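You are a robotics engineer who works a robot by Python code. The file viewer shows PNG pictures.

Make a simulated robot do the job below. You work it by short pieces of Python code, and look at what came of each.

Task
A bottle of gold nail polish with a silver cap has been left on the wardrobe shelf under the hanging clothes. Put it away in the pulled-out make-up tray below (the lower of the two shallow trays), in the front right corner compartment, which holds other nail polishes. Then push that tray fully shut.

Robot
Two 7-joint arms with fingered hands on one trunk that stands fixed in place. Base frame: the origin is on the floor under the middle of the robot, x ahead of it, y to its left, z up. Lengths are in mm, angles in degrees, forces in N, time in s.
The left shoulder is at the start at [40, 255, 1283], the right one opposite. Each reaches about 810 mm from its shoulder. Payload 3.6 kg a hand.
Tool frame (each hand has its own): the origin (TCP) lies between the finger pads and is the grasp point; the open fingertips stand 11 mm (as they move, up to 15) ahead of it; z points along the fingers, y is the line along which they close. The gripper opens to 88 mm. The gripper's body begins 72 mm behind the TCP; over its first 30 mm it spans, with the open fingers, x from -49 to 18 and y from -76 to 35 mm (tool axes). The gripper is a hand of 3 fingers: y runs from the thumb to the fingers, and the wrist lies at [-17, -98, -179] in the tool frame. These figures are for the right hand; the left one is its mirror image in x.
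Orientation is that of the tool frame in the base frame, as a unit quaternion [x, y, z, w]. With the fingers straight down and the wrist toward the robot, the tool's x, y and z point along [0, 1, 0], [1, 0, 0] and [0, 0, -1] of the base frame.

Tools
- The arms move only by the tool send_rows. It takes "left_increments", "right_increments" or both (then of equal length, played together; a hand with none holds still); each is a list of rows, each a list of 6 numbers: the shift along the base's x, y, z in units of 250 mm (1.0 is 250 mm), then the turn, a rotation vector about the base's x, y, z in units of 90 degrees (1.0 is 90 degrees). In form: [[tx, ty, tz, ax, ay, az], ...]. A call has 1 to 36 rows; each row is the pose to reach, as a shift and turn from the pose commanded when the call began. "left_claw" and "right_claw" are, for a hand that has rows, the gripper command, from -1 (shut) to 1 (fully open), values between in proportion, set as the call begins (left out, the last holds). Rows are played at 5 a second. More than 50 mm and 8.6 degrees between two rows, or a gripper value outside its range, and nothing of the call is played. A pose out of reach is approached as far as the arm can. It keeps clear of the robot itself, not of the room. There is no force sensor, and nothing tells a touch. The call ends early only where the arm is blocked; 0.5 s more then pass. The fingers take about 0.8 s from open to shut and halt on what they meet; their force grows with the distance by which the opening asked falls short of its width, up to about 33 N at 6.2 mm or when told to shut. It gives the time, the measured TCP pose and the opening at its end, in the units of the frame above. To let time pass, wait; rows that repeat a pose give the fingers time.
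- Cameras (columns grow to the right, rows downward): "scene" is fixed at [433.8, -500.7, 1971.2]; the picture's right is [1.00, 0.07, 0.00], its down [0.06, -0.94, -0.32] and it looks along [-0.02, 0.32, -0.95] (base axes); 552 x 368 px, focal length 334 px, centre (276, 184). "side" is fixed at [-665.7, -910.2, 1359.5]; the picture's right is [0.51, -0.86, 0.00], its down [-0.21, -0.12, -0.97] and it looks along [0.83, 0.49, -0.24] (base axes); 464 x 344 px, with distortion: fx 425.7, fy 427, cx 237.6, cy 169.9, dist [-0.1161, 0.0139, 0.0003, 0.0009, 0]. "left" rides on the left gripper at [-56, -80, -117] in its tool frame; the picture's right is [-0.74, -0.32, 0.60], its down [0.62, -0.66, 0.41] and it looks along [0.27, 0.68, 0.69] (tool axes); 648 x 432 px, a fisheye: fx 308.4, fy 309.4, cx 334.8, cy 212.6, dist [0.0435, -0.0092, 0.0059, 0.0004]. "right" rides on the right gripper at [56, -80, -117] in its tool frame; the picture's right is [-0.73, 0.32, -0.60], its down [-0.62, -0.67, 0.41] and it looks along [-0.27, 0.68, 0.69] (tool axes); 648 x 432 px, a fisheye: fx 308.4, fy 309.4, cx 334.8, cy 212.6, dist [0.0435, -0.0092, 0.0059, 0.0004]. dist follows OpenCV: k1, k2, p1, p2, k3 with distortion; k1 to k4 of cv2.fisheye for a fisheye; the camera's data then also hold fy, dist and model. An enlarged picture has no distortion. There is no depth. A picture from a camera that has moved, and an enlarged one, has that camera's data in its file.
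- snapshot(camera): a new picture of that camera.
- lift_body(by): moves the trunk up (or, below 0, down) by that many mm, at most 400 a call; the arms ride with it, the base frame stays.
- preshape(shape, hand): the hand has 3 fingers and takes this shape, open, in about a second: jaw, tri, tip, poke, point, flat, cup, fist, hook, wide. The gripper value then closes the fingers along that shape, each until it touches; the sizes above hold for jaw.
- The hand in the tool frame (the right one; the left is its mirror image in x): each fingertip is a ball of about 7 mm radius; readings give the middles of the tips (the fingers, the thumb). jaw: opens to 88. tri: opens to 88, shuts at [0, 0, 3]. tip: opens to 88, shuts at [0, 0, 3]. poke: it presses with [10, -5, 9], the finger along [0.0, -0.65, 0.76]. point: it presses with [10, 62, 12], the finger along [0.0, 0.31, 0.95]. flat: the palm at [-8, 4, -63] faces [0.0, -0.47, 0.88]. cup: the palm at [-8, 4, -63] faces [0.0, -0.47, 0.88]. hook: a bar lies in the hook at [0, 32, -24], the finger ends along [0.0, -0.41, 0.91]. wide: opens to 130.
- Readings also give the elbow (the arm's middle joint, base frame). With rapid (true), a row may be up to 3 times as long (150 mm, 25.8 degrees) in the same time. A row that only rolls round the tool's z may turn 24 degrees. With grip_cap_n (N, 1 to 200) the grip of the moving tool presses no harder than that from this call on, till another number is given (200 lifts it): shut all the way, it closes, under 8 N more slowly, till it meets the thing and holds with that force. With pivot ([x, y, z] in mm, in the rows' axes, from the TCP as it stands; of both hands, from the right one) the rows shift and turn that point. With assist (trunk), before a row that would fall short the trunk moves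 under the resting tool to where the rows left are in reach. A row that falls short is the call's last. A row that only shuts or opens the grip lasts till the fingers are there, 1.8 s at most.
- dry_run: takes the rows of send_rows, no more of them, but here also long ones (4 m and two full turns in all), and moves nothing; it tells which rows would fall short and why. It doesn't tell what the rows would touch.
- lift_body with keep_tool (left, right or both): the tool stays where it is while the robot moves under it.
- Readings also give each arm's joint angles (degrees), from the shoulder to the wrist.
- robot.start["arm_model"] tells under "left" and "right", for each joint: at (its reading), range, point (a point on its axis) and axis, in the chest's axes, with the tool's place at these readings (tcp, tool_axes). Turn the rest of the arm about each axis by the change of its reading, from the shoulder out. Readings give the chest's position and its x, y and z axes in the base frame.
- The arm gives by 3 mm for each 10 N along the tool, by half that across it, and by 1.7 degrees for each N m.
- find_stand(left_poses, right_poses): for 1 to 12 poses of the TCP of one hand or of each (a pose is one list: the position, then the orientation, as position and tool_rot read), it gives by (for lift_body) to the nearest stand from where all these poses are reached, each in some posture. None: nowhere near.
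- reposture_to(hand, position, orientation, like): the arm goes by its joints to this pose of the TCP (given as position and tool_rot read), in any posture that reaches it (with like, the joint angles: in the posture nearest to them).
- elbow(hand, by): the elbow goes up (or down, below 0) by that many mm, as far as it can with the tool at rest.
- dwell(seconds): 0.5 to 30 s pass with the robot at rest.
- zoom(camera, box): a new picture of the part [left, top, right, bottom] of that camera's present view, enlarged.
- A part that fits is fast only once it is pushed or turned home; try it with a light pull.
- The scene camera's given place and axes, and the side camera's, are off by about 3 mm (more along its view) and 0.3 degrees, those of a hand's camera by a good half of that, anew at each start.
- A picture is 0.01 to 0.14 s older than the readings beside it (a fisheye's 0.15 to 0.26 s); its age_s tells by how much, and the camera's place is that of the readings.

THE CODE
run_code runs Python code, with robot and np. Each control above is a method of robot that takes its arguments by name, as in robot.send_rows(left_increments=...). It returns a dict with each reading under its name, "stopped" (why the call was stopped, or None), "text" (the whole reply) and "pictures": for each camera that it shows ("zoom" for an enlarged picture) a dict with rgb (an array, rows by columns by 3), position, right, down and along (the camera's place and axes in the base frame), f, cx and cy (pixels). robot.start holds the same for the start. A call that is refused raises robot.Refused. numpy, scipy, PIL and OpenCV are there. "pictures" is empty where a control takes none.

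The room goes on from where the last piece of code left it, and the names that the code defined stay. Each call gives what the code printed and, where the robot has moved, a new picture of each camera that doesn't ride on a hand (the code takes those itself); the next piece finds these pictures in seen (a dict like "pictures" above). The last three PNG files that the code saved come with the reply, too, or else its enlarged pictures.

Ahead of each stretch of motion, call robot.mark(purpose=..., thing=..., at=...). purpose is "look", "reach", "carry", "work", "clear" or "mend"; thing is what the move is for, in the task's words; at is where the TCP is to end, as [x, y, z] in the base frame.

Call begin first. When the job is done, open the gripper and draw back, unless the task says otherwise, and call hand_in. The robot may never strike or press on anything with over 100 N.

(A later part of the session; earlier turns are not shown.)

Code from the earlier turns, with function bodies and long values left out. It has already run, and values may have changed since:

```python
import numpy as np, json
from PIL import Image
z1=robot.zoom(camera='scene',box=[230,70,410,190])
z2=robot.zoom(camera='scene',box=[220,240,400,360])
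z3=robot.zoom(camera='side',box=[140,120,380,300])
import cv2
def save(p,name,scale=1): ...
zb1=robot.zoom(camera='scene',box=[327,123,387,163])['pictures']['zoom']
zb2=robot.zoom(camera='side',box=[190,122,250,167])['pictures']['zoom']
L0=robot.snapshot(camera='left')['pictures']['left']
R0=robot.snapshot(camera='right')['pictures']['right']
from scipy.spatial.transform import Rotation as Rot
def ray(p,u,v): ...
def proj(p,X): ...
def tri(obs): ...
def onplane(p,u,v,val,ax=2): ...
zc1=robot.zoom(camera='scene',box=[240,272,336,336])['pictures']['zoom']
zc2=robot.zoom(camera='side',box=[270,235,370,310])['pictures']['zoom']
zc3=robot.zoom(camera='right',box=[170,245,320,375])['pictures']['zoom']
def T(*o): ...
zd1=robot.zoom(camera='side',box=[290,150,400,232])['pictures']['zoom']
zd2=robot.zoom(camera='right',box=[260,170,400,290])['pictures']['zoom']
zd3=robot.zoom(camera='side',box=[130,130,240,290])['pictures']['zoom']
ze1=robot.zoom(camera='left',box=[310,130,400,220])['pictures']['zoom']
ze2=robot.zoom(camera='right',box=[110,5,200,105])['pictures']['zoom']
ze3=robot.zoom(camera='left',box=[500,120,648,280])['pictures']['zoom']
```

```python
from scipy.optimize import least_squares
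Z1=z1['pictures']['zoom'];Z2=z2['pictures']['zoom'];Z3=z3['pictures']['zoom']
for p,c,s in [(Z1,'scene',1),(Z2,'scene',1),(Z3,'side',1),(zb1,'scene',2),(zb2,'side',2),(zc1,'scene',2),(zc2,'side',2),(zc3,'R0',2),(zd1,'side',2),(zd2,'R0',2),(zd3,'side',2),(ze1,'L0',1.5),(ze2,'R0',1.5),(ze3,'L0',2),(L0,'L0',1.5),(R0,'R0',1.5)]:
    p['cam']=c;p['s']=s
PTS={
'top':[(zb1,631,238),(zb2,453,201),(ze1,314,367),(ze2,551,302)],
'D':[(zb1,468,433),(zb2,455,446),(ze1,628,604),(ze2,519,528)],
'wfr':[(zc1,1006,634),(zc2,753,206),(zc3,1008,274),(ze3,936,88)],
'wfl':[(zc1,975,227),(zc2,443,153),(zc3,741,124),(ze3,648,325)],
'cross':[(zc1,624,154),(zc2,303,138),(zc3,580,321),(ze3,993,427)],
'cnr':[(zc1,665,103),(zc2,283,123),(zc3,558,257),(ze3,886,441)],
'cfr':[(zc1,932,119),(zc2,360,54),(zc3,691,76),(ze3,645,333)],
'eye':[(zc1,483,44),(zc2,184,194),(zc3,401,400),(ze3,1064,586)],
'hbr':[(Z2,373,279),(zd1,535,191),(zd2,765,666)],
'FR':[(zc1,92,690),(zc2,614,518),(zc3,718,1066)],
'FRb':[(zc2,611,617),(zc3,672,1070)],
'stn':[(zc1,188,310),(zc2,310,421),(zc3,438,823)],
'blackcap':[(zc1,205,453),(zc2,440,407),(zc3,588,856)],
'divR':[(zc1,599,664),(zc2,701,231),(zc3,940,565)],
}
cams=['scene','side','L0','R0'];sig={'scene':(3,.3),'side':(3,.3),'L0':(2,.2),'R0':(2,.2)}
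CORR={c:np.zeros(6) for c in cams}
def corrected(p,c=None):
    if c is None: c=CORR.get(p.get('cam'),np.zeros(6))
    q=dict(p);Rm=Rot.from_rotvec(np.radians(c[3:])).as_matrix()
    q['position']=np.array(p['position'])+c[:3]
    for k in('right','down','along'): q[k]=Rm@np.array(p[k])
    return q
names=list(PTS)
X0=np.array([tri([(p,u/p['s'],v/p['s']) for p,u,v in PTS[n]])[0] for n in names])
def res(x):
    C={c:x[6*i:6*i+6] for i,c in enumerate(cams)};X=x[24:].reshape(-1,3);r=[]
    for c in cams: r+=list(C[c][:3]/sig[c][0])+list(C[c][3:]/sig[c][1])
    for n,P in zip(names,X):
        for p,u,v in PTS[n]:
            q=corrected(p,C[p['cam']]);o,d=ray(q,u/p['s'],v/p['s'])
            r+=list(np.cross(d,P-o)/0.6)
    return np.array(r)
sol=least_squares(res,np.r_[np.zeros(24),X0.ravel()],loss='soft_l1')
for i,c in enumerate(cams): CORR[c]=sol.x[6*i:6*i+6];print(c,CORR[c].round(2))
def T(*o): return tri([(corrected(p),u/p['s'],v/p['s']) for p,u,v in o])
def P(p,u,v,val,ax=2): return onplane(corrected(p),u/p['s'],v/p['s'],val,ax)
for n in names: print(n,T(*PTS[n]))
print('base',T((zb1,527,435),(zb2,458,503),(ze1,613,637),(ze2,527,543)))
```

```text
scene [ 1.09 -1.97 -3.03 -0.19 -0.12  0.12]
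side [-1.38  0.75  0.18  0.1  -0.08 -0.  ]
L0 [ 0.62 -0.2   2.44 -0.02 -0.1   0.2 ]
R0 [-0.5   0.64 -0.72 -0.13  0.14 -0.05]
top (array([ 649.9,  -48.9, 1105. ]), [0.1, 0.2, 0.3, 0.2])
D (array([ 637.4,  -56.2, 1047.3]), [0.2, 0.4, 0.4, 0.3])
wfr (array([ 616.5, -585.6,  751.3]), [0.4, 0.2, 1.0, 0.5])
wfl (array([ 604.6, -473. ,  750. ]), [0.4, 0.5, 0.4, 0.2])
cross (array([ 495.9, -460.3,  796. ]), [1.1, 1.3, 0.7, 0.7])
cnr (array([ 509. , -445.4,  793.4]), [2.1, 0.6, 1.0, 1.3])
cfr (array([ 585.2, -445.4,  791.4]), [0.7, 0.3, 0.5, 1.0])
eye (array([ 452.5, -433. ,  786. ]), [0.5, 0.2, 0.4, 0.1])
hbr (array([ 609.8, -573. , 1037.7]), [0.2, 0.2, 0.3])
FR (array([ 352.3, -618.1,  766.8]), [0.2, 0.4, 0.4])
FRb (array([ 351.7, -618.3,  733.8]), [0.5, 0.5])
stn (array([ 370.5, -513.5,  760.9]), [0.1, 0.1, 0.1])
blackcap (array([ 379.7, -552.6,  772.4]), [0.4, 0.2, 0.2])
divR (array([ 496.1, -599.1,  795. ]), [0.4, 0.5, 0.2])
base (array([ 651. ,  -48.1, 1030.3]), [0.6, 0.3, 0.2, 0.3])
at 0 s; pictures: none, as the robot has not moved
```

```python
print('upper tray corner top', T((zd2,541,993),(Z2,332,315)))
for x in (595,600,605,610):
    print(x,'upper tray top/bot (R)',P(zd2,541,993,x,0),P(zd2,467,1029,x,0),'side',P(zd1,300,524,x,0),P(zd1,300,603,x,0))
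    print('   shelf top/bot (R)',P(zd2,911,906,x,0),P(zd2,862,927,x,0),'side',P(zd1,300,192,x,0),P(zd1,300,235,x,0))
print('shelf edge scene',P(zb1,168,200,1030),P(zb1,163,700,1030),P(Z2,349,100,1030))
print('upper tray edge scene',P(zb1,92,200,900),P(zb1,83,700,900),P(Z2,336,100,900))
print('tray front',P(zc1,92,690,767),P(zc1,143,0,767),P(zc1,122,690,767),P(Z1,98,330,767),P(Z1,121,100,767))
print('tray left',P(zd3,287,511,352,0),P(zd3,287,548,352,0))
print('contents')
for n,o in {'pinkcap':[(zc1,552,368),(zc2,455,265),(zc3,688,497)],'whitecap':[(zc1,340,190),(zc2,255,316),(zc3,427,607)],
 'stfar':[(zc1,464,357),(zc3,618,577)],'rosefar':[(zc1,442,676),(zc3,843,716)],
 'nail n':[(zc1,297,282),(zc2,317,373),(zc3,477,696)],'Bram':[(zc1,346,270),(zc2,322,356),(zc3,491,646)],
 'rose f':[(zc1,317,598),(zc2,585,433),(zc3,735,802)],'perfume':[(zc1,474,127),(zc2,243,212),(zc3,465,443)],'perfume2':[(zc1,268,109),(zc3,328,636)]}.items(): print(n,T(*o))
zf1=robot.zoom(camera='scene',box=[310,0,490,240])['pictures']['zoom'];zf1['cam']='scene';zf1['s']=2
zf2=robot.zoom(camera='side',box=[150,30,350,180])['pictures']['zoom'];zf2['cam']='side';zf2['s']=2
zf3=robot.zoom(camera='left',box=[180,0,480,230])['pictures']['zoom'];zf3['cam']='L0';zf3['s']=1.5
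save(zf1,'a.png',2);save(zf2,'b.png',2);save(zf3,'c.png',1.5)
```

```text
upper tray corner top (array([ 597.7, -616.2,  902.2]), [1.2, 1.2])
595 upper tray top/bot (R) [ 595.  -613.   907.2] [ 595.  -612.7  873.4] side [ 595.  -493.9  896.1] [ 595.  -495.6  863.5]
   shelf top/bot (R) [ 595.  -636.1 1023.7] [ 595.  -635.7 1007.1] side [ 595.  -487.1 1029.4] [ 595.  -487.9 1012.5]
600 upper tray top/bot (R) [ 600.  -616.2  899.7] [ 600.  -616.   865.4] side [ 600.  -492.3  894.2] [ 600.  -493.9  861.5]
   shelf top/bot (R) [ 600.  -639.6 1017.8] [ 600.  -639.2 1000.9] side [ 600.  -485.4 1028.1] [ 600.  -486.3 1011.1]
605 upper tray top/bot (R) [ 605.  -619.5  892.2] [ 605.  -619.2  857.5] side [ 605.  -490.6  892.4] [ 605.  -492.3  859.6]
   shelf top/bot (R) [ 605.  -643.2 1011.8] [ 605.  -642.8  994.8] side [ 605.  -483.7 1026.8] [ 605.  -484.6 1009.7]
610 upper tray top/bot (R) [ 610.  -622.7  884.6] [ 610.  -622.4  849.5] side [ 610.  -489.   890.6] [ 610.  -490.7  857.6]
   shelf top/bot (R) [ 610.  -646.7 1005.9] [ 610.  -646.3  988.6] side [ 610.  -482.  1025.5] [ 610.  -482.9 1008.3]
shelf edge scene [ 590.3   -7.7 1030. ] [ 590.6  -99.7 1030. ] [ 589.2 -428.8 1030. ]
upper tray edge scene [597.2  59.8 900. ] [597.2 -44.9 900. ] [ 597.5 -419.4  900. ]
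tray front [ 352.6 -618.1  767. ] [ 349.4 -425.9  767. ] [ 361.1 -617.5  767. ] [353.4 -75.2 767. ] [356.9 255.5 767. ]
tray left [352.   81.5 733.4] [352.   83.9 700. ]
contents
pinkcap (array([ 479.1, -522.2,  770.8]), [0.3, 0.5, 0.7])
whitecap (array([ 413.6, -476.2,  768.6]), [0.6, 0.2, 0.7])
stfar (array([ 453.3, -520.9,  754.8]), [0.0, 0.0])
rosefar (array([ 453.4, -607.3,  756.2]), [1.2, 1.2])
nail n (array([ 402.6, -503.2,  760.4]), [0.4, 0.2, 0.5])
Bram (array([ 416.7, -499. ,  758.8]), [0.2, 0.2, 0.1])
rose f (array([ 415.5, -589. ,  756.6]), [1.1, 0.3, 1.0])
perfume (array([ 451.8, -455.7,  785.2]), [0.7, 0.3, 0.5])
perfume2 (array([ 390.5, -455.5,  785. ]), [0.0, 0.0])
at 0 s; pictures: a.png, b.png, c.png
```

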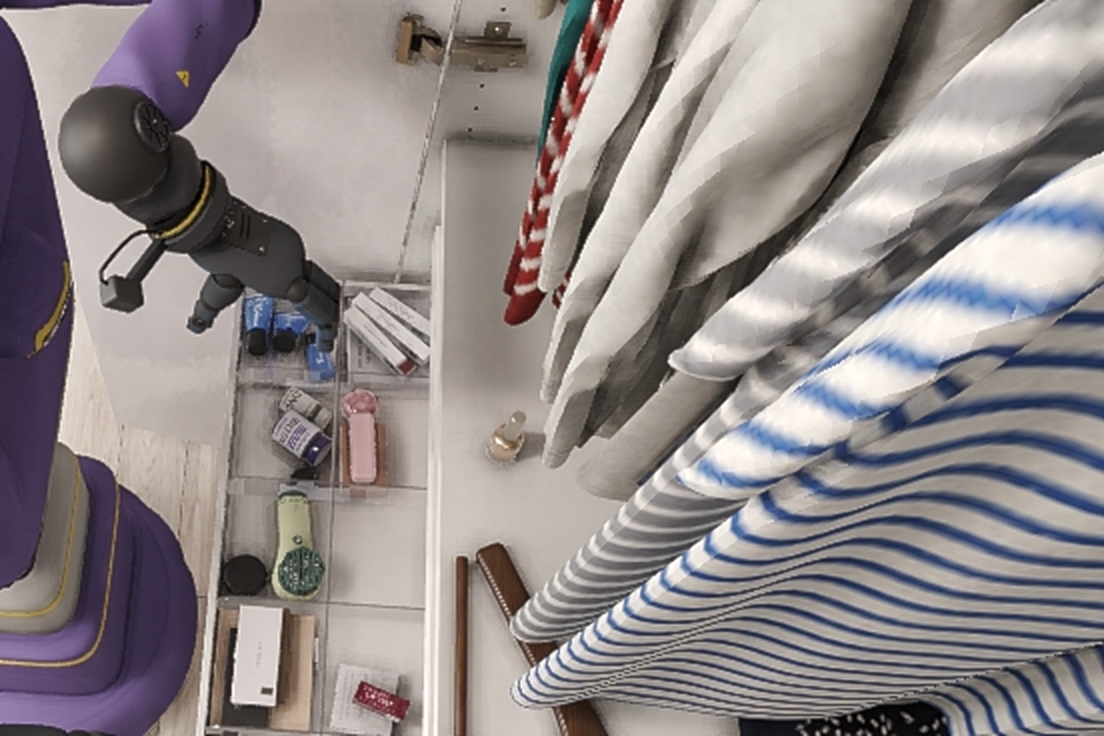

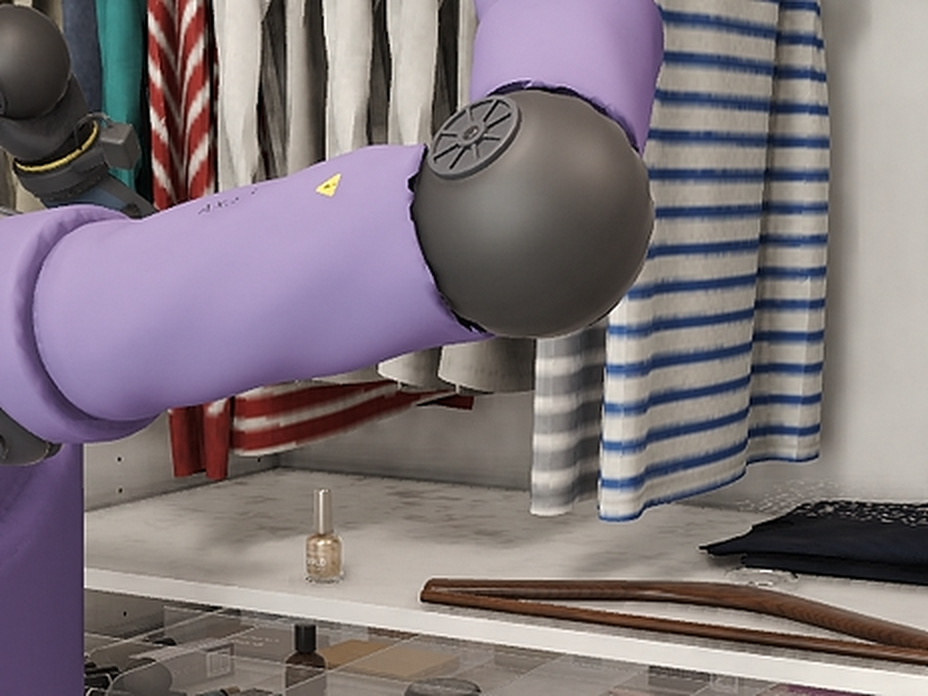

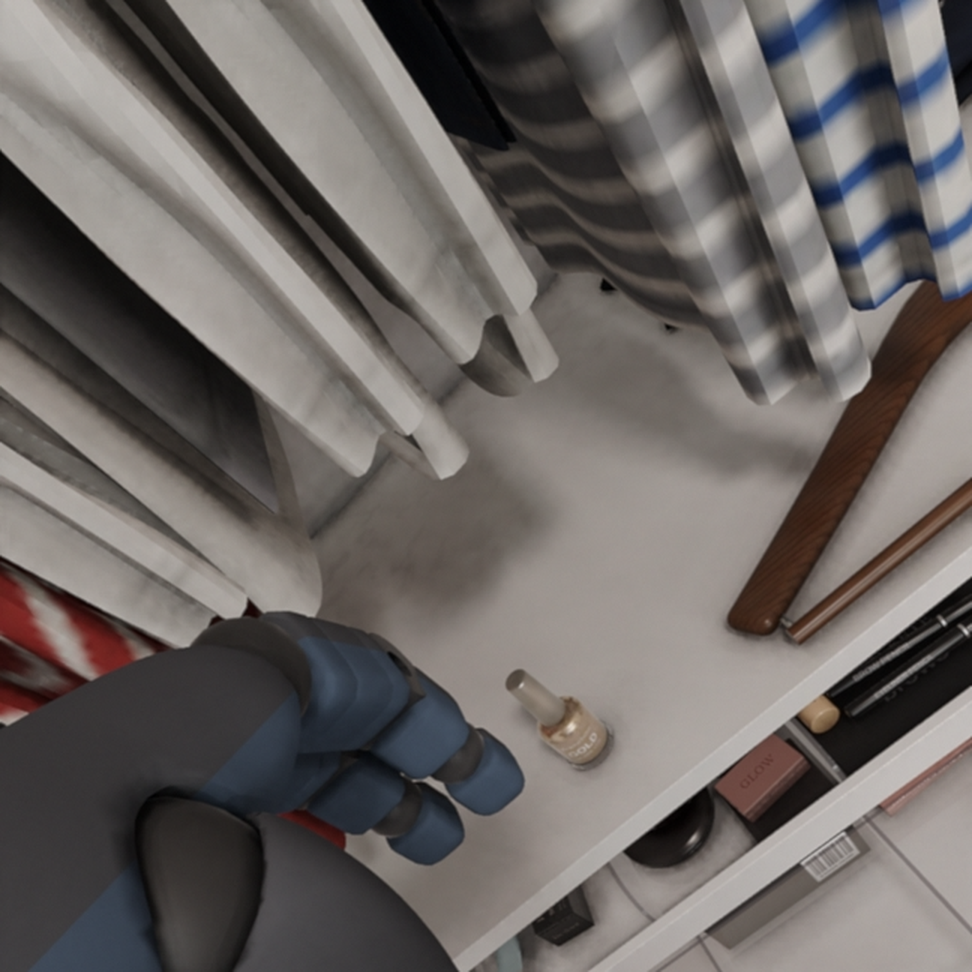

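```python
sc={'A':(zb1,822,547),'B':(zb1,790,345),'C':(zb1,790,152),'D':(zb1,968,585),'E':(zf1,545,288),'grey':(zf1,515,632),'blue':(zf1,515,697),'greysl':(zf1,672,365),'bluesl':(zf1,682,480)}
lf={'a':(447,477),'b':(540,380),'c':(360,475),'d':(412,434),'e':(530,308),'f':(318,600),'g':(240,612),'h':(465,362),'i':(765,402),'j':(848,398),'k':(865,308),'l':(955,298)}
for n,o in sc.items():
    out=[]
    for m,(u,v) in lf.items():
        X,r=T(o,(zf3,u,v))
        if r[0]<5: out.append((m,list(X),r[0]))
    print(n,out)
print('side hems', [P(zf2,u,v,660,0) for u,v in [(380,372),(440,380),(310,378),(535,515),(603,520)]])
# door
for u,v in [(0,292),(85,283)]: print('door floor',P(Z2,u,v,60),P(Z2,u,v,0))
print(P(zc3,384,910,60),P(zc3,225,1290,60))
S0=robot.start['pictures']['side'];S0['cam']='side';S0['s']=1
for y in (-650,-680,-700,-720,-750): print(y,P(S0,372,150,y,1))
zg1=robot.zoom(camera='right',box=[192,295,250,353])['pictures']['zoom'];zg1['cam']='R0';zg1['s']=1.5
zg2=robot.zoom(camera='side',box=[280,255,332,294])['pictures']['zoom'];zg2['cam']='side';zg2['s']=2
zg3=robot.zoom(camera='scene',box=[250,280,304,316])['pictures']['zoom'];zg3['cam']='scene';zg3['s']=2
save(zg1,'a.png',1.5);save(zg2,'b.png',2);save(zg3,'c.png',2)
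```

```text
A [('b', [np.float64(649.6), np.float64(-147.1), np.float64(1209.5)], 1.1), ('e', [np.float64(642.6), np.float64(-158.6), np.float64(1234.8)], 1.4)]
B [('h', [np.float64(638.2), np.float64(-130.2), np.float64(1239.5)], 3.1)]
C [('a', [np.float64(644.4), np.float64(-92.9), np.float64(1213.4)], 1.6), ('d', [np.float64(640.0), np.float64(-98.9), np.float64(1234.7)], 3.5)]
D [('b', [np.float64(671.4), np.float64(-148.2), np.float64(1199.8)], 0.2), ('e', [np.float64(663.2), np.float64(-160.3), np.float64(1227.0)], 0.2)]
E [('g', [np.float64(639.8), np.float64(3.4), np.float64(1237.8)], 1.4)]
grey [('j', [np.float64(648.1), np.float64(-252.6), np.float64(1095.8)], 2.9), ('k', [np.float64(637.4), np.float64(-265.3), np.float64(1135.9)], 1.4)]
blue [('l', [np.float64(648.4), np.float64(-310.1), np.float64(1096.3)], 4.1)]
greysl []
bluesl [('h', [np.float64(764.8), np.float64(-136.7), np.float64(1188.4)], 4.3)]
side hems [array([ 660. ,  -98.2, 1202.5]), array([ 660. , -153.4, 1199. ]), array([ 660. ,  -31.1, 1194.2]), array([ 660. , -238.6, 1099.2]), array([ 660. , -296.5, 1100.5])]
door floor [ 159.6 -711.5   60. ] [ 151.  -718.1    0. ]
door floor [ 302.8 -687.4   60. ] [ 298.6 -693.2    0. ]
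[ 463.8 -652.6   60. ] [ 290.5 -687.7   60. ]
-650 [ 487.2 -650.  1136.6]
-680 [ 353.7 -680.  1162.4]
-700 [ 264.8 -700.  1179.6]
-720 [ 175.8 -720.  1196.8]
-750 [  42.3 -750.  1222.6]
at 0 s; pictures: a.png, b.png, c.png
```

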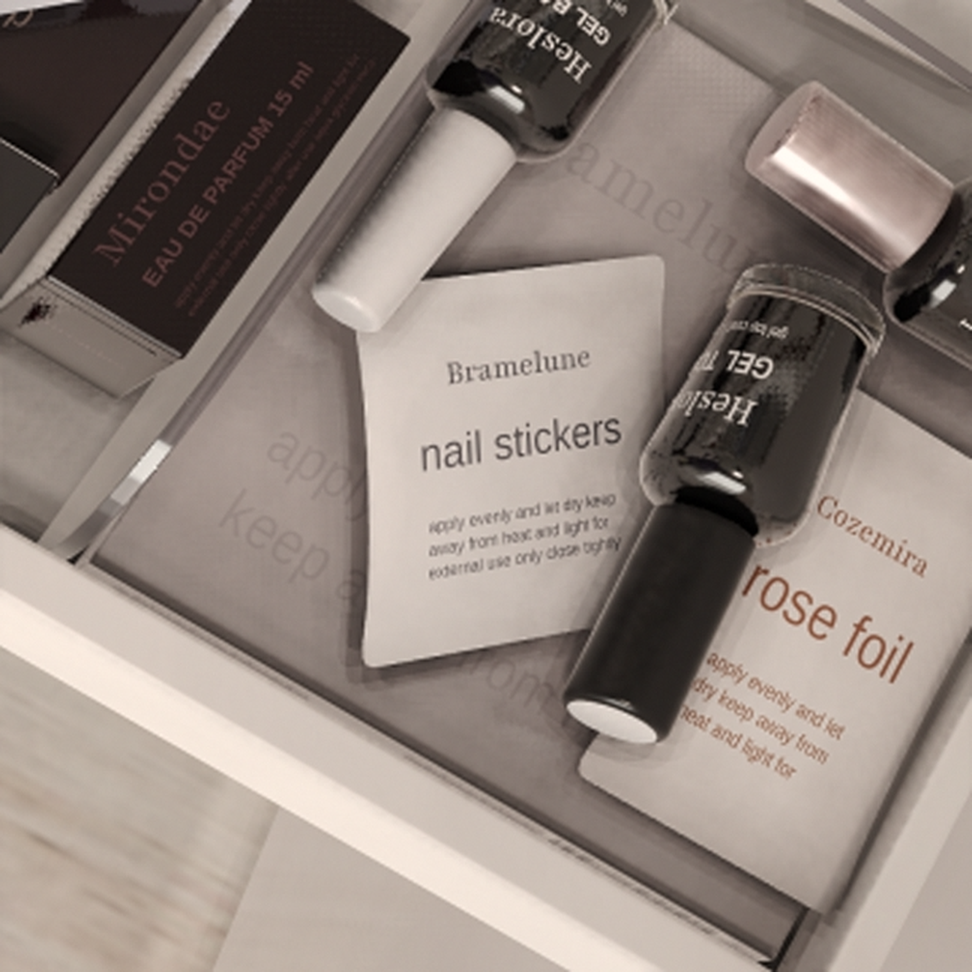

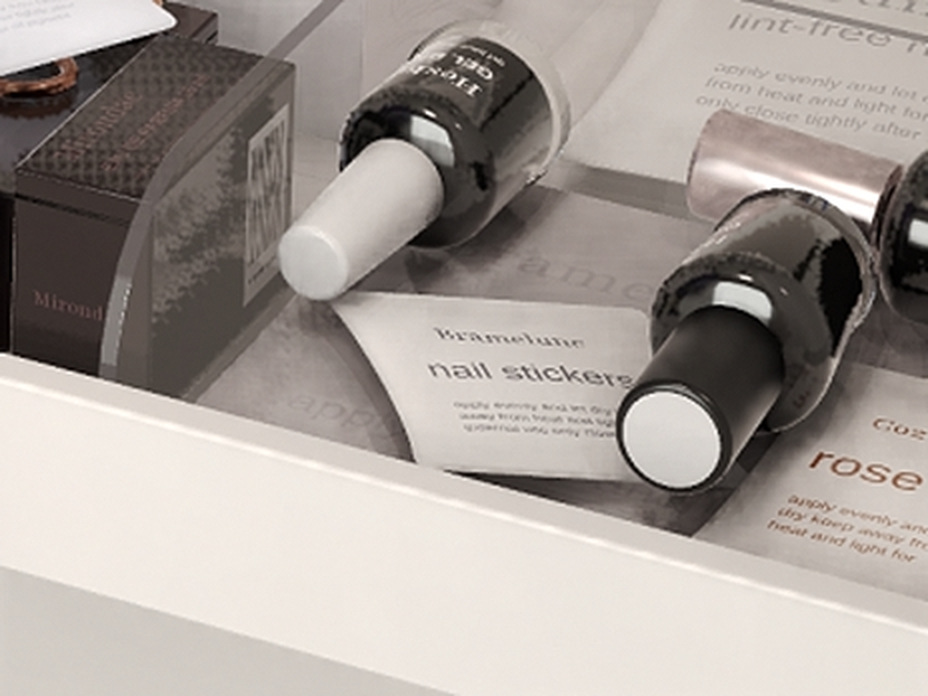

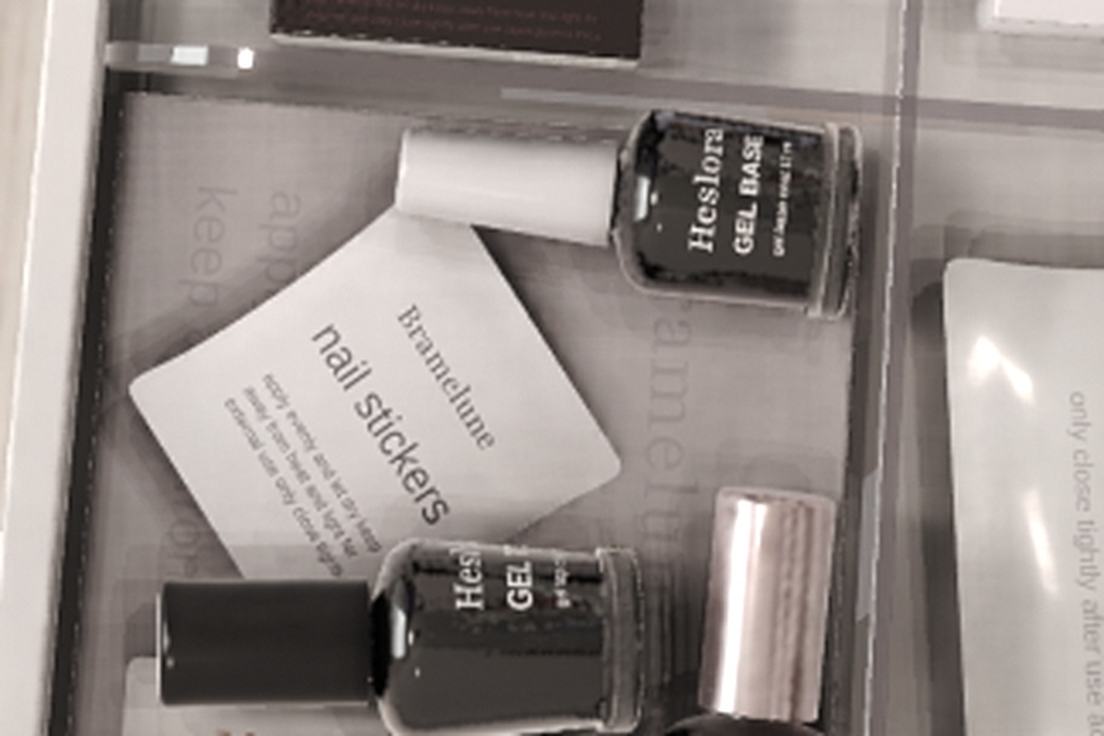

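```python
print('pkt corner',T((zg3,125,95),(zg1,90,562)))
print('a',T((zg3,285,203),(zg1,283,445),(zg2,303,408)))
print('m',T((zg3,662,360),(zg1,635,180),(zg2,570,275)))
print('k',T((zg3,212,195),(zg1,232,515)))
print('st near',T((zg3,131,387),(zg1,366,665),(zg2,417,464)))
print('st far',T((zg3,621,468),(zg1,662,256)))
print('white cap end',T((zg3,400,168),(zg1,346,308),(zg2,312,263)))
for u,v in [(131,387),(200,345),(280,295),(340,245),(395,205)]: print('sticker edge',P(zg3,u,v,759))
for u,v in [(125,95),(120,200),(110,330),(250,103),(400,112)]: print('pkt edge',P(zg3,u,v,752))
for u,v in [(108,45),(108,68),(245,48),(245,68)]: print('divider',P(zg3,u,v,767),P(zg3,u,v,790))
for u,v in [(100,100),(85,300),(55,100),(40,300)]: print('rim',P(zg3,u,v,767))
# overlay the bottle's footprint
im=np.array(Image.fromarray(zg3['rgb']).resize((1104,736),Image.LANCZOS))
C=corrected(zg3)
for ctr in [(383,-482)]:
    pts=np.array([proj(C,[ctr[0]+15.3*np.cos(a),ctr[1]+15.3*np.sin(a),753])*2 for a in np.linspace(0,2*np.pi,60)]).astype(np.int32)
    cv2.polylines(im,[pts],True,(255,0,0),2)
Image.fromarray(im).save('a.png')
```

```text
pkt corner (array([ 365. , -466.7,  752.4]), [0.2, 0.2])
a (array([ 394.3, -482.5,  752. ]), [0.6, 0.4, 0.4])
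m (array([ 460.2, -505.6,  754.5]), [2.9, 3.4, 1.2])
k (array([ 381.3, -481.8,  753.2]), [0.0, 0.0])
st near (array([ 370.6, -513.2,  761.1]), [0.2, 0.3, 0.5])
st far (array([ 453.4, -520.5,  754.9]), [0.0, 0.0])
white cap end (array([ 413.5, -475.7,  768.5]), [0.4, 0.4, 0.2])
sticker edge [ 370.7 -513.4  759. ]
sticker edge [ 381.6 -505.9  759. ]
sticker edge [ 394.3 -497.   759. ]
sticker edge [ 403.8 -488.4  759. ]
sticker edge [ 412.5 -481.3  759. ]
pkt edge [ 365.1 -466.6  752. ]
pkt edge [ 365.8 -483.6  752. ]
pkt edge [ 366.  -504.6  752. ]
pkt edge [ 386.5 -466.4  752. ]
pkt edge [ 412.1 -466.   752. ]
divider [ 362.4 -459.1  767. ] [ 363.8 -460.   790. ]
divider [ 362.7 -462.9  767. ] [ 364.1 -463.6  790. ]
divider [ 385.5 -458.   767. ] [ 386.4 -458.9  790. ]
divider [ 385.8 -461.2  767. ] [ 386.7 -462.   790. ]
rim [ 361.8 -468.1  767. ]
rim [ 362.2 -500.1  767. ]
rim [ 354.3 -468.6  767. ]
rim [ 354.7 -500.7  767. ]
at 0 s; pictures: a.png
```

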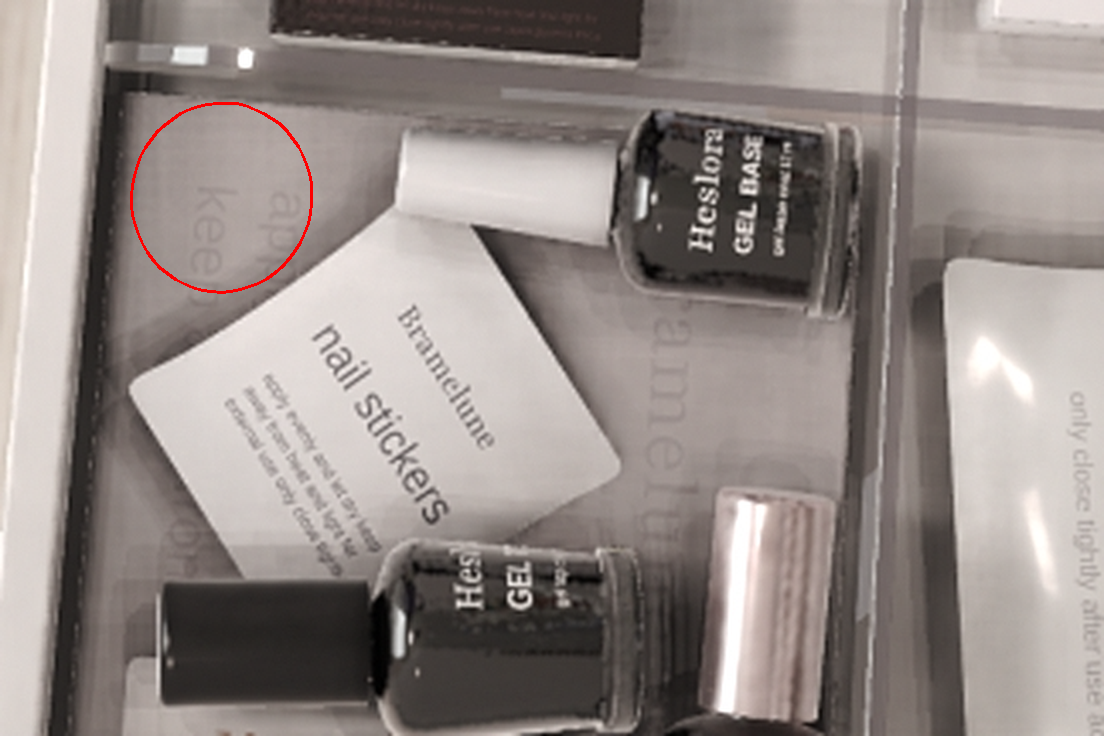

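```python
print('shelf left end',P(zf1,445,140,1030))
print('left door bottom',P(zf1,112,425,60),P(zf1,222,444,60))
AM=robot.start['arm_model']
def fk(hand,q,chest=None):
    m=AM[hand];st=chest or robot.start
    cp=np.array(st['chest position']);CA=np.array(st['chest axes']).T
    Rm=np.eye(3);t=np.zeros(3);pts=[];axs=[]
    for i in range(7):
        p=np.array(m['point'][i]);a=np.array(m['axis'][i]);a=a/np.linalg.norm(a)
        pts.append(Rm@p+t);axs.append(Rm@a)
        Ri=Rot.from_rotvec(a*np.radians(q[i]-m['at'][i])).as_matrix()
        t=Rm@(p-Ri@p)+t;Rm=Rm@Ri
    tcp=Rm@np.array(m['tcp'])+t;TA=Rm@np.array(m['tool_axes']).T
    return CA@tcp+cp,Rot.from_matrix(CA@TA),np.array([CA@p+cp for p in pts]),np.array([CA@a for a in axs])
def ik(hand,q,pos,R,chest=None,it=60):
    q=np.array(q,float);rg=np.array(AM[hand]['range'])
    for k in range(it):
        p,Rc,pts,axs=fk(hand,q,chest)
        e=np.r_[(pos-p)/300,(R*Rc.inv()).as_rotvec()]
        if np.linalg.norm(e)<1e-4: break
        J=np.vstack([np.cross(axs,p-pts).T/300,axs.T])
        dq=J.T@np.linalg.solve(J@J.T+1e-4*np.eye(6),e)
        dq*=min(1,0.1/np.abs(dq).max())
        q=np.clip(q+np.degrees(dq),rg[:,0],rg[:,1])
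    return q,np.linalg.norm(e)
Rdown=Rot.from_matrix(np.array([[0,1,0],[1,0,0],[0,0,-1]]).T)
def ori(yaw,pitch,roll=0): return Rot.from_euler('z',yaw,degrees=True)*Rot.from_euler('y',-pitch,degrees=True)*Rot.from_euler('x',roll,degrees=True)*Rdown
print(ori(30,15).as_matrix().round(2))
def sim(hand,q,poses,chest=None,every=3):
    for i,(p,R) in enumerate(poses):
        q,e=ik(hand,q,np.array(p),R,chest)
        if i%every==0 or i==len(poses)-1:
            _,_,pts,_=fk(hand,q,chest);print(i,np.round(p),'q',q.round(),'elb',pts[3].round(),'wr',pts[5].round(),round(e,3))
    return q
from scipy.spatial.transform import Slerp
def line(p0,R0_,p1,R1,n):
    s=Slerp([0,1],Rot.concatenate([R0_,R1]))
    return [(np.array(p0)+(np.array(p1)-np.array(p0))*t,s(t)) for t in np.linspace(0,1,n+1)[1:]]
st=robot.start
for tgt,o in [((380,30,1340),ori(0,0)),((380,0,1370),ori(-15,0)),((330,-10,1380),ori(-20,0))]:
    print('left',tgt);sim('left',st['left_joint angles'],line(st['left_position'],Rdown,tgt,o,9))
print('right')
q=sim('right',st['right_joint angles'],line(st['right_position'],Rdown,(575,-80,1150),ori(22,15),12)+line((575,-80,1150),ori(22,15),(650,-48,1087),ori(22,15),3))
q=sim('right',q,line((650,-48,1087),ori(22,15),(520,-110,1120),ori(22,15),3)+line((520,-110,1120),ori(22,15),(381,-481,880),ori(0,15),12)+line((381,-481,880),ori(0,15),(381,-481,810),ori(0,15),3))
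```

```text
shelf left end [ 589.5  331.3 1030. ]
left door bottom [ 73.  422.5  60. ] [302.5 395.6  60. ]
[[-0.5   0.84  0.22]
 [ 0.87  0.48  0.13]
 [ 0.    0.26 -0.97]]
left (380, 30, 1340)
0 [ 408.  -47. 1256.] q [ 103.    3.  -71.  102.   66. -111.   90.] elb [ 346.  243. 1347.] wr [ 310.  -31. 1435.] 0.0
3 [ 397.  -18. 1288.] q [ 105.    7.  -67.  106.   70. -114.   90.] elb [ 342.  265. 1362.] wr [ 299.   -2. 1467.] 0.0
6 [ 387.   11. 1319.] q [ 110.   11.  -65.  108.   76. -115.   89.] elb [ 333.  291. 1386.] wr [ 289.   27. 1498.] 0.0
8 [ 380.   30. 1340.] q [ 113.   15.  -64.  109.   81. -115.   88.] elb [ 324.  309. 1403.] wr [ 282.   47. 1519.] 0.0
left (380, 0, 1370)
0 [ 408.  -51. 1259.] q [ 103.    3.  -71.  102.   66. -110.   89.] elb [ 345.  242. 1349.] wr [ 310.  -31. 1438.] 0.0
3 [ 397.  -32. 1301.] q [ 106.    6.  -66.  103.   70. -111.   83.] elb [ 341.  260. 1368.] wr [ 302.   -4. 1480.] 0.0
6 [ 387.  -13. 1342.] q [ 109.    8.  -61.  103.   75. -112.   76.] elb [ 334.  276. 1386.] wr [ 294.   23. 1521.] 0.0
8 [ 380.    0. 1370.] q [ 112.   10.  -57.  102.   78. -113.   72.] elb [ 329.  285. 1398.] wr [ 290.   41. 1549.] 0.0
left (330, -10, 1380)
0 [ 402.  -52. 1261.] q [ 103.    2.  -71.  103.   66. -110.   89.] elb [ 345.  241. 1349.] wr [ 305.  -31. 1440.] 0.0
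3 [ 375.  -36. 1305.] q [ 107.    5.  -64.  106.   72. -112.   84.] elb [ 340.  255. 1371.] wr [ 281.   -5. 1484.] 0.0
6 [ 348.  -20. 1350.] q [ 111.    6.  -57.  107.   79. -114.   79.] elb [ 332.  266. 1393.] wr [ 258.   22. 1529.] 0.0
8 [ 330.  -10. 1380.] q [ 113.    7.  -53.  107.   83. -115.   76.] elb [ 326.  272. 1408.] wr [ 244.   39. 1559.] 0.0
right
0 [ 332. -404. 1324.] q [ 40. 101.   5. 123. 102. -87.  32.] elb [  26. -560. 1349.] wr [ 231. -425. 1501.] 0.0
3 [ 399. -316. 1277.] q [  5. 117.  20. 129.  97. -56.  45.] elb [  61. -527. 1435.] wr [ 289. -349. 1446.] 0.0
6 [ 465. -227. 1229.] q [-20. 135.  30. 125.  80. -36.  66.] elb [ 152. -463. 1487.] wr [ 348. -273. 1391.] 0.0
9 [ 531. -139. 1182.] q [-43. 147.  44. 114.  61. -35.  82.] elb [ 250. -407. 1457.] wr [ 409. -198. 1335.] 0.0
12 [ 600.  -69. 1129.] q [-66. 147.  63.  95.  53. -40.  73.] elb [ 301. -402. 1370.] wr [ 481. -186. 1301.] 0.26
14 [ 650.  -48. 1087.] q [-66. 147.  59.  84.  51. -32.  76.] elb [ 301. -403. 1368.] wr [ 525. -233. 1298.] 0.612
0 [ 607.  -69. 1098.] q [-66. 147.  59.  94.  47. -36.  79.] elb [ 301. -403. 1368.] wr [ 489. -200. 1282.] 0.348
3 [ 508. -141. 1100.] q [-66. 137.  57. 121.  36. -46.  87.] elb [ 272. -449. 1358.] wr [ 382. -205. 1248.] 0.0
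6 [ 474. -234. 1040.] q [-66. 123.  44. 127.  18. -44.  94.] elb [ 219. -506. 1330.] wr [ 342. -286. 1188.] 0.0
9 [ 439. -326.  980.] q [-66. 109.  31. 126.  -0. -38. 101.] elb [ 155. -544. 1301.] wr [ 303. -365. 1128.] 0.0
12 [ 404. -419.  920.] q [-66.  99.  20. 116. -23. -30. 116.] elb [ 104. -560. 1279.] wr [ 265. -445. 1068.] 0.0
15 [ 381. -481.  857.] q [-66. 117.   0. 103. -50. -45. 163.] elb [ 181. -532. 1307.] wr [ 269. -498. 1033.] 0.251
17 [ 381. -481.  810.] q [-66. 124.   0.  99. -50. -54. 170.] elb [ 211. -513. 1318.] wr [ 306. -498. 1045.] 0.65
at 0 s; pictures: none, as the robot has not moved
```

```python
rng=np.random.default_rng(0)
def sols(hand,pos,R,n=60,chest=None):
    rg=np.array(AM[hand]['range']);out=[]
    for i in range(n):
        q,e=ik(hand,rng.uniform(rg[:,0],rg[:,1])*0.7,np.array(pos,float),R,chest,it=120)
        if e<1e-3:
            mg=np.min(np.r_[q-rg[:,0],rg[:,1]-q]);out.append((fk(hand,q,chest)[2][3],q,mg))
    out.sort(key=lambda s:s[0][2]);return out
for pos,o in [((650,-48,1087),ori(25,15)),((381,-481,810),ori(0,15))]:
    print(pos)
    s=sols('right',pos,o,50)
    for e,q,mg in s[::2]: print('  elb',e.round(),'q',q.round(),round(mg))
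def rows_from(p0,R0_,poses):
    return [list((np.array(p)-p0)/250)+list((R*R0_.inv()).as_rotvec()/(np.pi/2)) for p,R in poses]
p0=np.array(st['right_position'])
poses=line(p0,Rdown,(575,-80,1150),ori(22,15),12)+line((575,-80,1150),ori(22,15),(650,-48,1087),ori(22,15),3)+line((650,-48,1087),ori(22,15),(520,-110,1120),ori(22,15),3)+line((520,-110,1120),ori(22,15),(381,-481,880),ori(0,15),12)+line((381,-481,880),ori(0,15),(381,-481,810),ori(0,15),3)
r=robot.dry_run(right_increments=rows_from(p0,Rdown,poses));print(r)
```

```text
(650, -48, 1087)
  elb [ 286. -199. 1098.] q [ 51.  -9. -13.  76.  10. -72.  -6.] 14
  elb [ 280. -176. 1098.] q [ 50. -14.  -6.  76.   6. -73. -12.] 9
  elb [ 295. -232. 1104.] q [ 53.  -2. -23.  76.  18. -70.   2.] 21
  elb [ 270. -135. 1108.] q [ 50. -23.   6.  76.  -3. -73. -22.] 0
  elb [ 303. -256. 1114.] q [  56.    3.  -31.   76. -157.   68. -172.] 0
  elb [ 320. -307. 1156.] q [ 65.  14. -52.  76.  35. -61.  23.] 37
  elb [ 331. -331. 1201.] q [ 75.  19. -70.  76.  44. -53.  34.] 42
  elb [ 335. -336. 1220.] q [ 80.  20. -77.  76.  47. -50.  38.] 43
  elb [ 340. -339. 1268.] q [ 91.  21. -96.  76.  53. -41.  48.] 44
  elb [ 341. -317. 1337.] q [ 106.   16. -122.   76.   60.  -27.   64.] 25
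  elb [ 341. -313. 1343.] q [ 107.   15. -124.   76. -119.   26. -114.] 23
  elb [ 332. -262. 1394.] q [ 118.    5. -147.   76. -126.   12.  -86.] 0
(381, -481, 810)
  elb [  68. -266.  971.] q [  5.  -2.  54.  94.  42. -64. -63.] 21
  elb [  32. -297.  973.] q [ -2.   4.  44.  94.  47. -57. -55.] 27
  elb [  19. -312.  976.] q [ -5.   7.  40.  94.  49. -54. -51.] 30
  elb [ 166. -221.  998.] q [ 26. -11.  80.  94.  27. -78. -84.] 12
  elb [ -26. -400. 1014.] q [-16.  26.  21.  94.  54. -35. -30.] 49
  elb [ 230. -220. 1037.] q [  42.  -12.   98.   94.   15.  -84. -100.] 11
  elb [ -31. -445. 1045.] q [-20.  37.  11.  94.  52. -26. -16.] 46
  elb [ -29. -459. 1056.] q [-21.  40.   8.  94.  50. -23. -10.] 45
  elb [ -26. -474. 1070.] q [-21.  45.   4.  94.  46. -19.  -2.] 45
  elb [ -21. -487. 1083.] q [ -22.   48.    1.   94. -139.   16. -172.] 0
  elb [ -19. -490. 1085.] q [-22.  49.  -0.  94.  39. -16.  10.] 44
  elb [ -12. -502. 1099.] q [-21.  53.  -4.  94.  29. -13.  24.] 45
  elb [  -4. -513. 1112.] q [ -21.   57.   -9.   93. -164.   12. -138.] 0
  elb [ 1.000e+00 -5.180e+02  1.119e+03] q [-20.  59. -12.  94.   8. -11.  52.] 46
  elb [   5. -522. 1125.] q [-19.  61. -14.  94.  -0. -11.  62.] 47
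  elb [ 313. -280. 1134.] q [  68.    1.  131.   94.  -10.  -86. -131.] 16
  elb [  16. -530. 1137.] q [-17.  64. -20.  93. 164.  12. -99.] 0
  elb [  55. -547. 1174.] q [  1.  74. -48.  94. 135.  19. -57.] 29
  elb [  67. -550. 1184.] q [ 11.  76. -61.  94. -49. -21. 130.] 42
  elb [  74. -550. 1189.] q [ 17.  76. -69.  94. 130.  22. -47.] 34
  elb [  88. -551. 1198.] q [ 32.  77. -87.  94. -52. -25. 139.] 33
  elb [ 120. -549. 1216.] q [  62.   75. -123.   94.  126.   32.  -31.] 24
{'stopped': None, 'text': 'every row is in reach\nright fingertips at the last pose, as now bent (base frame): [[428.0, -469.0, 822.0], [428.0, -489.0, 822.0], [329.0, -479.0, 797.0]]', 'every row is in reach': '', 'right fingertips at the last pose, as now bent (base frame)': [[428.0, -469.0, 822.0], [428.0, -489.0, 822.0], [329.0, -479.0, 797.0]], 'pictures': {}}
at 0 s; pictures: scene, side
```

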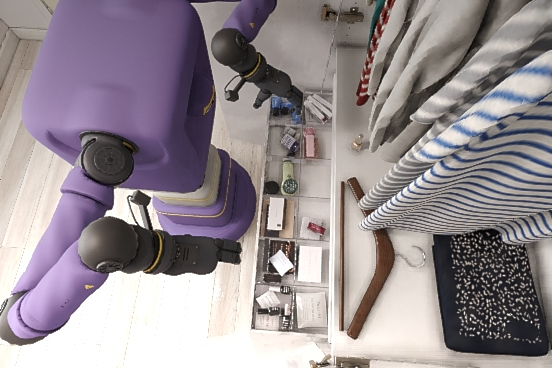

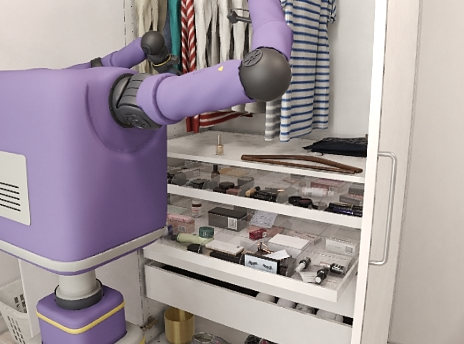

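```python
from scipy.interpolate import CubicSpline, PchipInterpolator
CMD={h:(np.array(st[h+'_position'],float),Rot.from_quat(st[h+'_tool_rot'])) for h in('left','right')}
def path(hand,wps,n=None,step=42,astep=7,ease=True):
    p0,R0_=CMD[hand]
    Pw=np.array([p0]+[np.array(w[0],float) for w in wps]);Rv=np.array([np.zeros(3)]+[(w[1]*R0_.inv()).as_rotvec() for w in wps])
    d=np.r_[0,np.cumsum(np.maximum(np.linalg.norm(np.diff(Pw,axis=0),axis=1),np.degrees(np.linalg.norm(np.diff(Rv,axis=0),axis=1))*step/astep))]
    fp=PchipInterpolator(d,Pw);fr=PchipInterpolator(d,Rv)
    def mk(n):
        t=np.linspace(0,1,n+1)
        if ease:
            tt=np.linspace(0,1,400);a=min(0.5,max(0.2,2.5/n))
            v=np.sin(np.pi/2*np.clip(np.minimum(tt,1-tt)/a,0,1))+0.05;s=np.cumsum(v);s=(s-s[0])/(s[-1]-s[0]);t=np.interp(t,tt,s)
        return fp(t*d[-1]),fr(t*d[-1])
    if n is None:
        for n in range(1,37):
            a,b=mk(n)
            if np.linalg.norm(np.diff(a,axis=0),axis=1).max()<=step and np.degrees(np.linalg.norm(np.diff(b,axis=0),axis=1).max())<=astep: break
    a,b=mk(n)
    return [(p,Rot.from_rotvec(r)*R0_) for p,r in zip(a[1:],b[1:])]
def show(r):
    for k in ('stopped','time_s','right_position','right_tool_rot','right_gripper_width','right_fingertips','right_joint angles','right_elbow','left_position','left_elbow','chest position'):
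        print(k,r.get(k))
def send(right=None,left=None,**kw):
    global LAST
    a={}
    if right: a['right_increments']=rows_from(*CMD['right'],right)
    if left: a['left_increments']=rows_from(*CMD['left'],left)
    r=robot.send_rows(**a,**kw);LAST=r
    if right: CMD['right']=right[-1]
    if left: CMD['left']=left[-1]
    if r['stopped']: print('STOPPED',r['text'])
    return r
B=np.array([650.3,-48.6,1030.])
Rg=ori(22,15)
G=B+[0,0,57]
hd=np.array([np.cos(np.radians(22)),np.sin(np.radians(22)),0])
PRE=G-hd*62+[0,0,48]
rp=path('right',[((440,-265,1200),ori(12,9)),(PRE,Rg)])
n=len(rp)
lp=path('left',[((385,0,1370),ori(-15,0))],n=8);lp+= [lp[-1]]*(n-8)
print(n,PRE)
d=robot.dry_run(right_increments=rows_from(*CMD['right'],rp),left_increments=rows_from(*CMD['left'],lp));print(d['text'])
if 'every row is in reach' in d['text']:
    robot.mark(purpose='reach',thing='gold nail polish bottle',at=[float(v) for v in PRE])
    r=send(rp,lp,right_claw=0.35);print(r['text'])
    R1=robot.snapshot(camera='right')['pictures']['right'];R1['cam']='R1';R1['s']=2
    save(R1,'a.png',2)
```

```text
15 [ 592.81460102  -71.82560879 1135.        ]
every row is in reach
left fingertips at the last pose, as now bent (base frame): [[429.0, -22.0, 1368.0], [434.0, -2.0, 1368.0], [333.0, 14.0, 1370.0]]
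right fingertips at the last pose, as now bent (base frame): [[633.0, -42.0, 1147.0], [640.0, -60.0, 1147.0], [545.0, -88.0, 1122.0]]
time_s: 4.2
left_position: [382.5, 0.9, 1371.2]
left_tool_rot: [0.793, 0.609, -0.002, 0.0]
left_gripper_width: 87.8
left_shape: jaw
left_fingertips: [[-9.6, 51.0, 2.7], [10.1, 51.2, 3.4], [-0.4, -50.7, 0.9]]
left_joint angles: [125.0, 16.2, -72.3, 102.1, 90.3, -98.0, 73.5]
left_elbow: [294.2, 313.1, 1452.9]
right_position: [590.5, -69.9, 1137.3]
right_tool_rot: [0.555, 0.821, 0.109, 0.074]
right_gripper_width: 60.6
right_shape: jaw
right_fingertips: [[9.9, 36.9, 4.3], [-10.3, 36.7, 3.7], [0.2, -37.9, 2.9]]
right_joint angles: [64.3, 21.4, -49.8, 98.0, 33.7, -76.2, 33.7]
right_elbow: [310.9, -349.3, 1156.0]
left joints allow a turn about the tool's z of: [140.0, -100.0]
right joints allow a turn about the tool's z of: [70.0, -110.0]
trunk travel left (down, up): [-425.0, 332.0]
chest position: [23.2, -1.2, 1281.8]
chest axes: [[0.9985, 0.0001, -0.0542], [0.0, 1.0, 0.0002], [0.0542, -0.0002, 0.9985]]
at 4 s; pictures: scene, side, a.png
```

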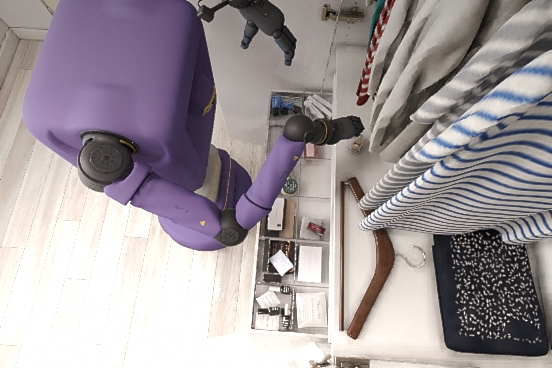

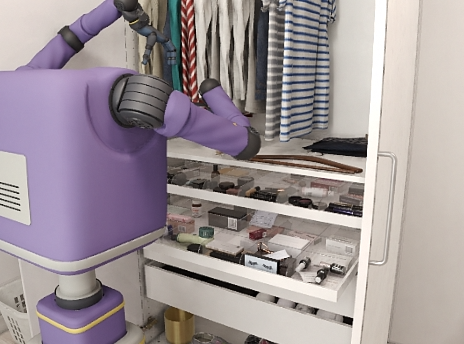

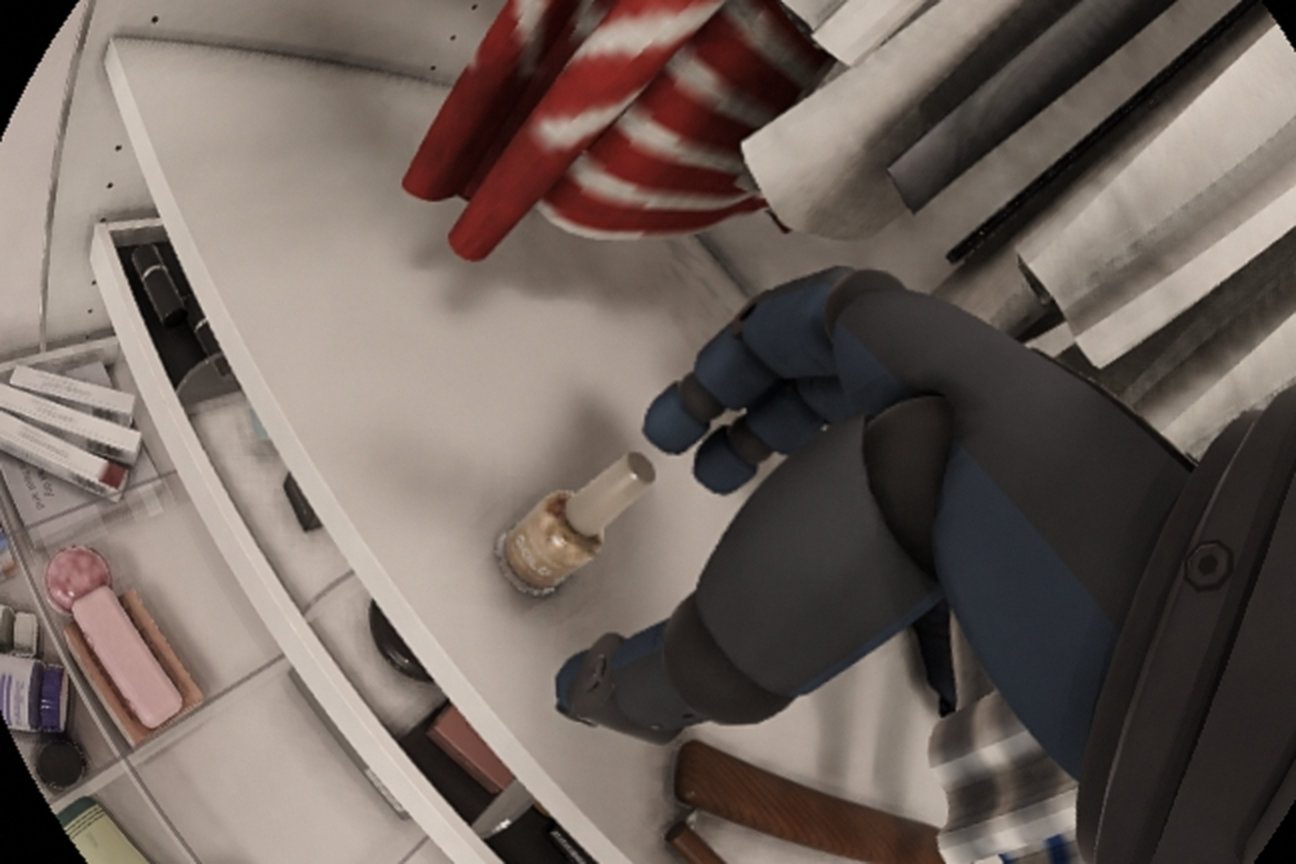

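```python
s=robot.snapshot(camera='right');print(s['text'])
zh=robot.zoom(camera='right',box=[230,200,370,320])['pictures']['zoom'];zh['cam']='R1';zh['s']=1.5
print({k:v for k,v in zh.items() if k!='rgb'})
print(R1['position'])
def over(p,pts,name,circles=()):
    s=p['s'];im=np.array(Image.fromarray(p['rgb']).resize((int(p['rgb'].shape[1]*s),int(p['rgb'].shape[0]*s)),Image.LANCZOS))
    C=corrected(p)
    for X in pts:
        u=proj(C,X)*s;cv2.drawMarker(im,(int(round(u[0])),int(round(u[1]))),(0,255,0),cv2.MARKER_CROSS,12,1)
    for c,rad in circles:
        q=np.array([proj(C,[c[0]+rad*np.cos(a),c[1]+rad*np.sin(a),c[2]])*s for a in np.linspace(0,2*np.pi,60)]).round().astype(np.int32)
        cv2.polylines(im,[q],True,(255,0,0),1)
    Image.fromarray(im).save(name)
Rm=Rot.from_quat(LAST['right_tool_rot']);pm=np.array(LAST['right_position'])
tips=[pm+Rm.apply(t) for t in LAST['right_fingertips']]
over(zh,[[649.9,-48.9,1105]]+tips,'a.png',[((650.3,-48.6,1030),15.3),((649.9,-48.9,1105),6.7)])
zs=robot.zoom(camera='scene',box=[300,100,390,160])['pictures']['zoom'];zs['cam']='scene';zs['s']=2
over(zs,[[649.9,-48.9,1105]]+tips,'b.png')
print((Rm*Rg.inv()).as_rotvec(degrees=True))
```

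```text
taken
{'position': array([ 469.9,  -57.9, 1229.3]), 'right': array([ 0.4126, -0.6252,  0.6625]), 'down': array([-0.2629, -0.7781, -0.5705]), 'along': array([ 0.8722,  0.0611, -0.4855]), 'f': 1339.3, 'cx': 488.7, 'cy': 102.2, 'age_s': 0.195, 'cam': 'R1', 's': 1.5}
[ 469.9  -57.9 1229.3]
[ 0.02676417 -0.14592917 -0.12168013]
at 4 s; pictures: a.png, b.png
```

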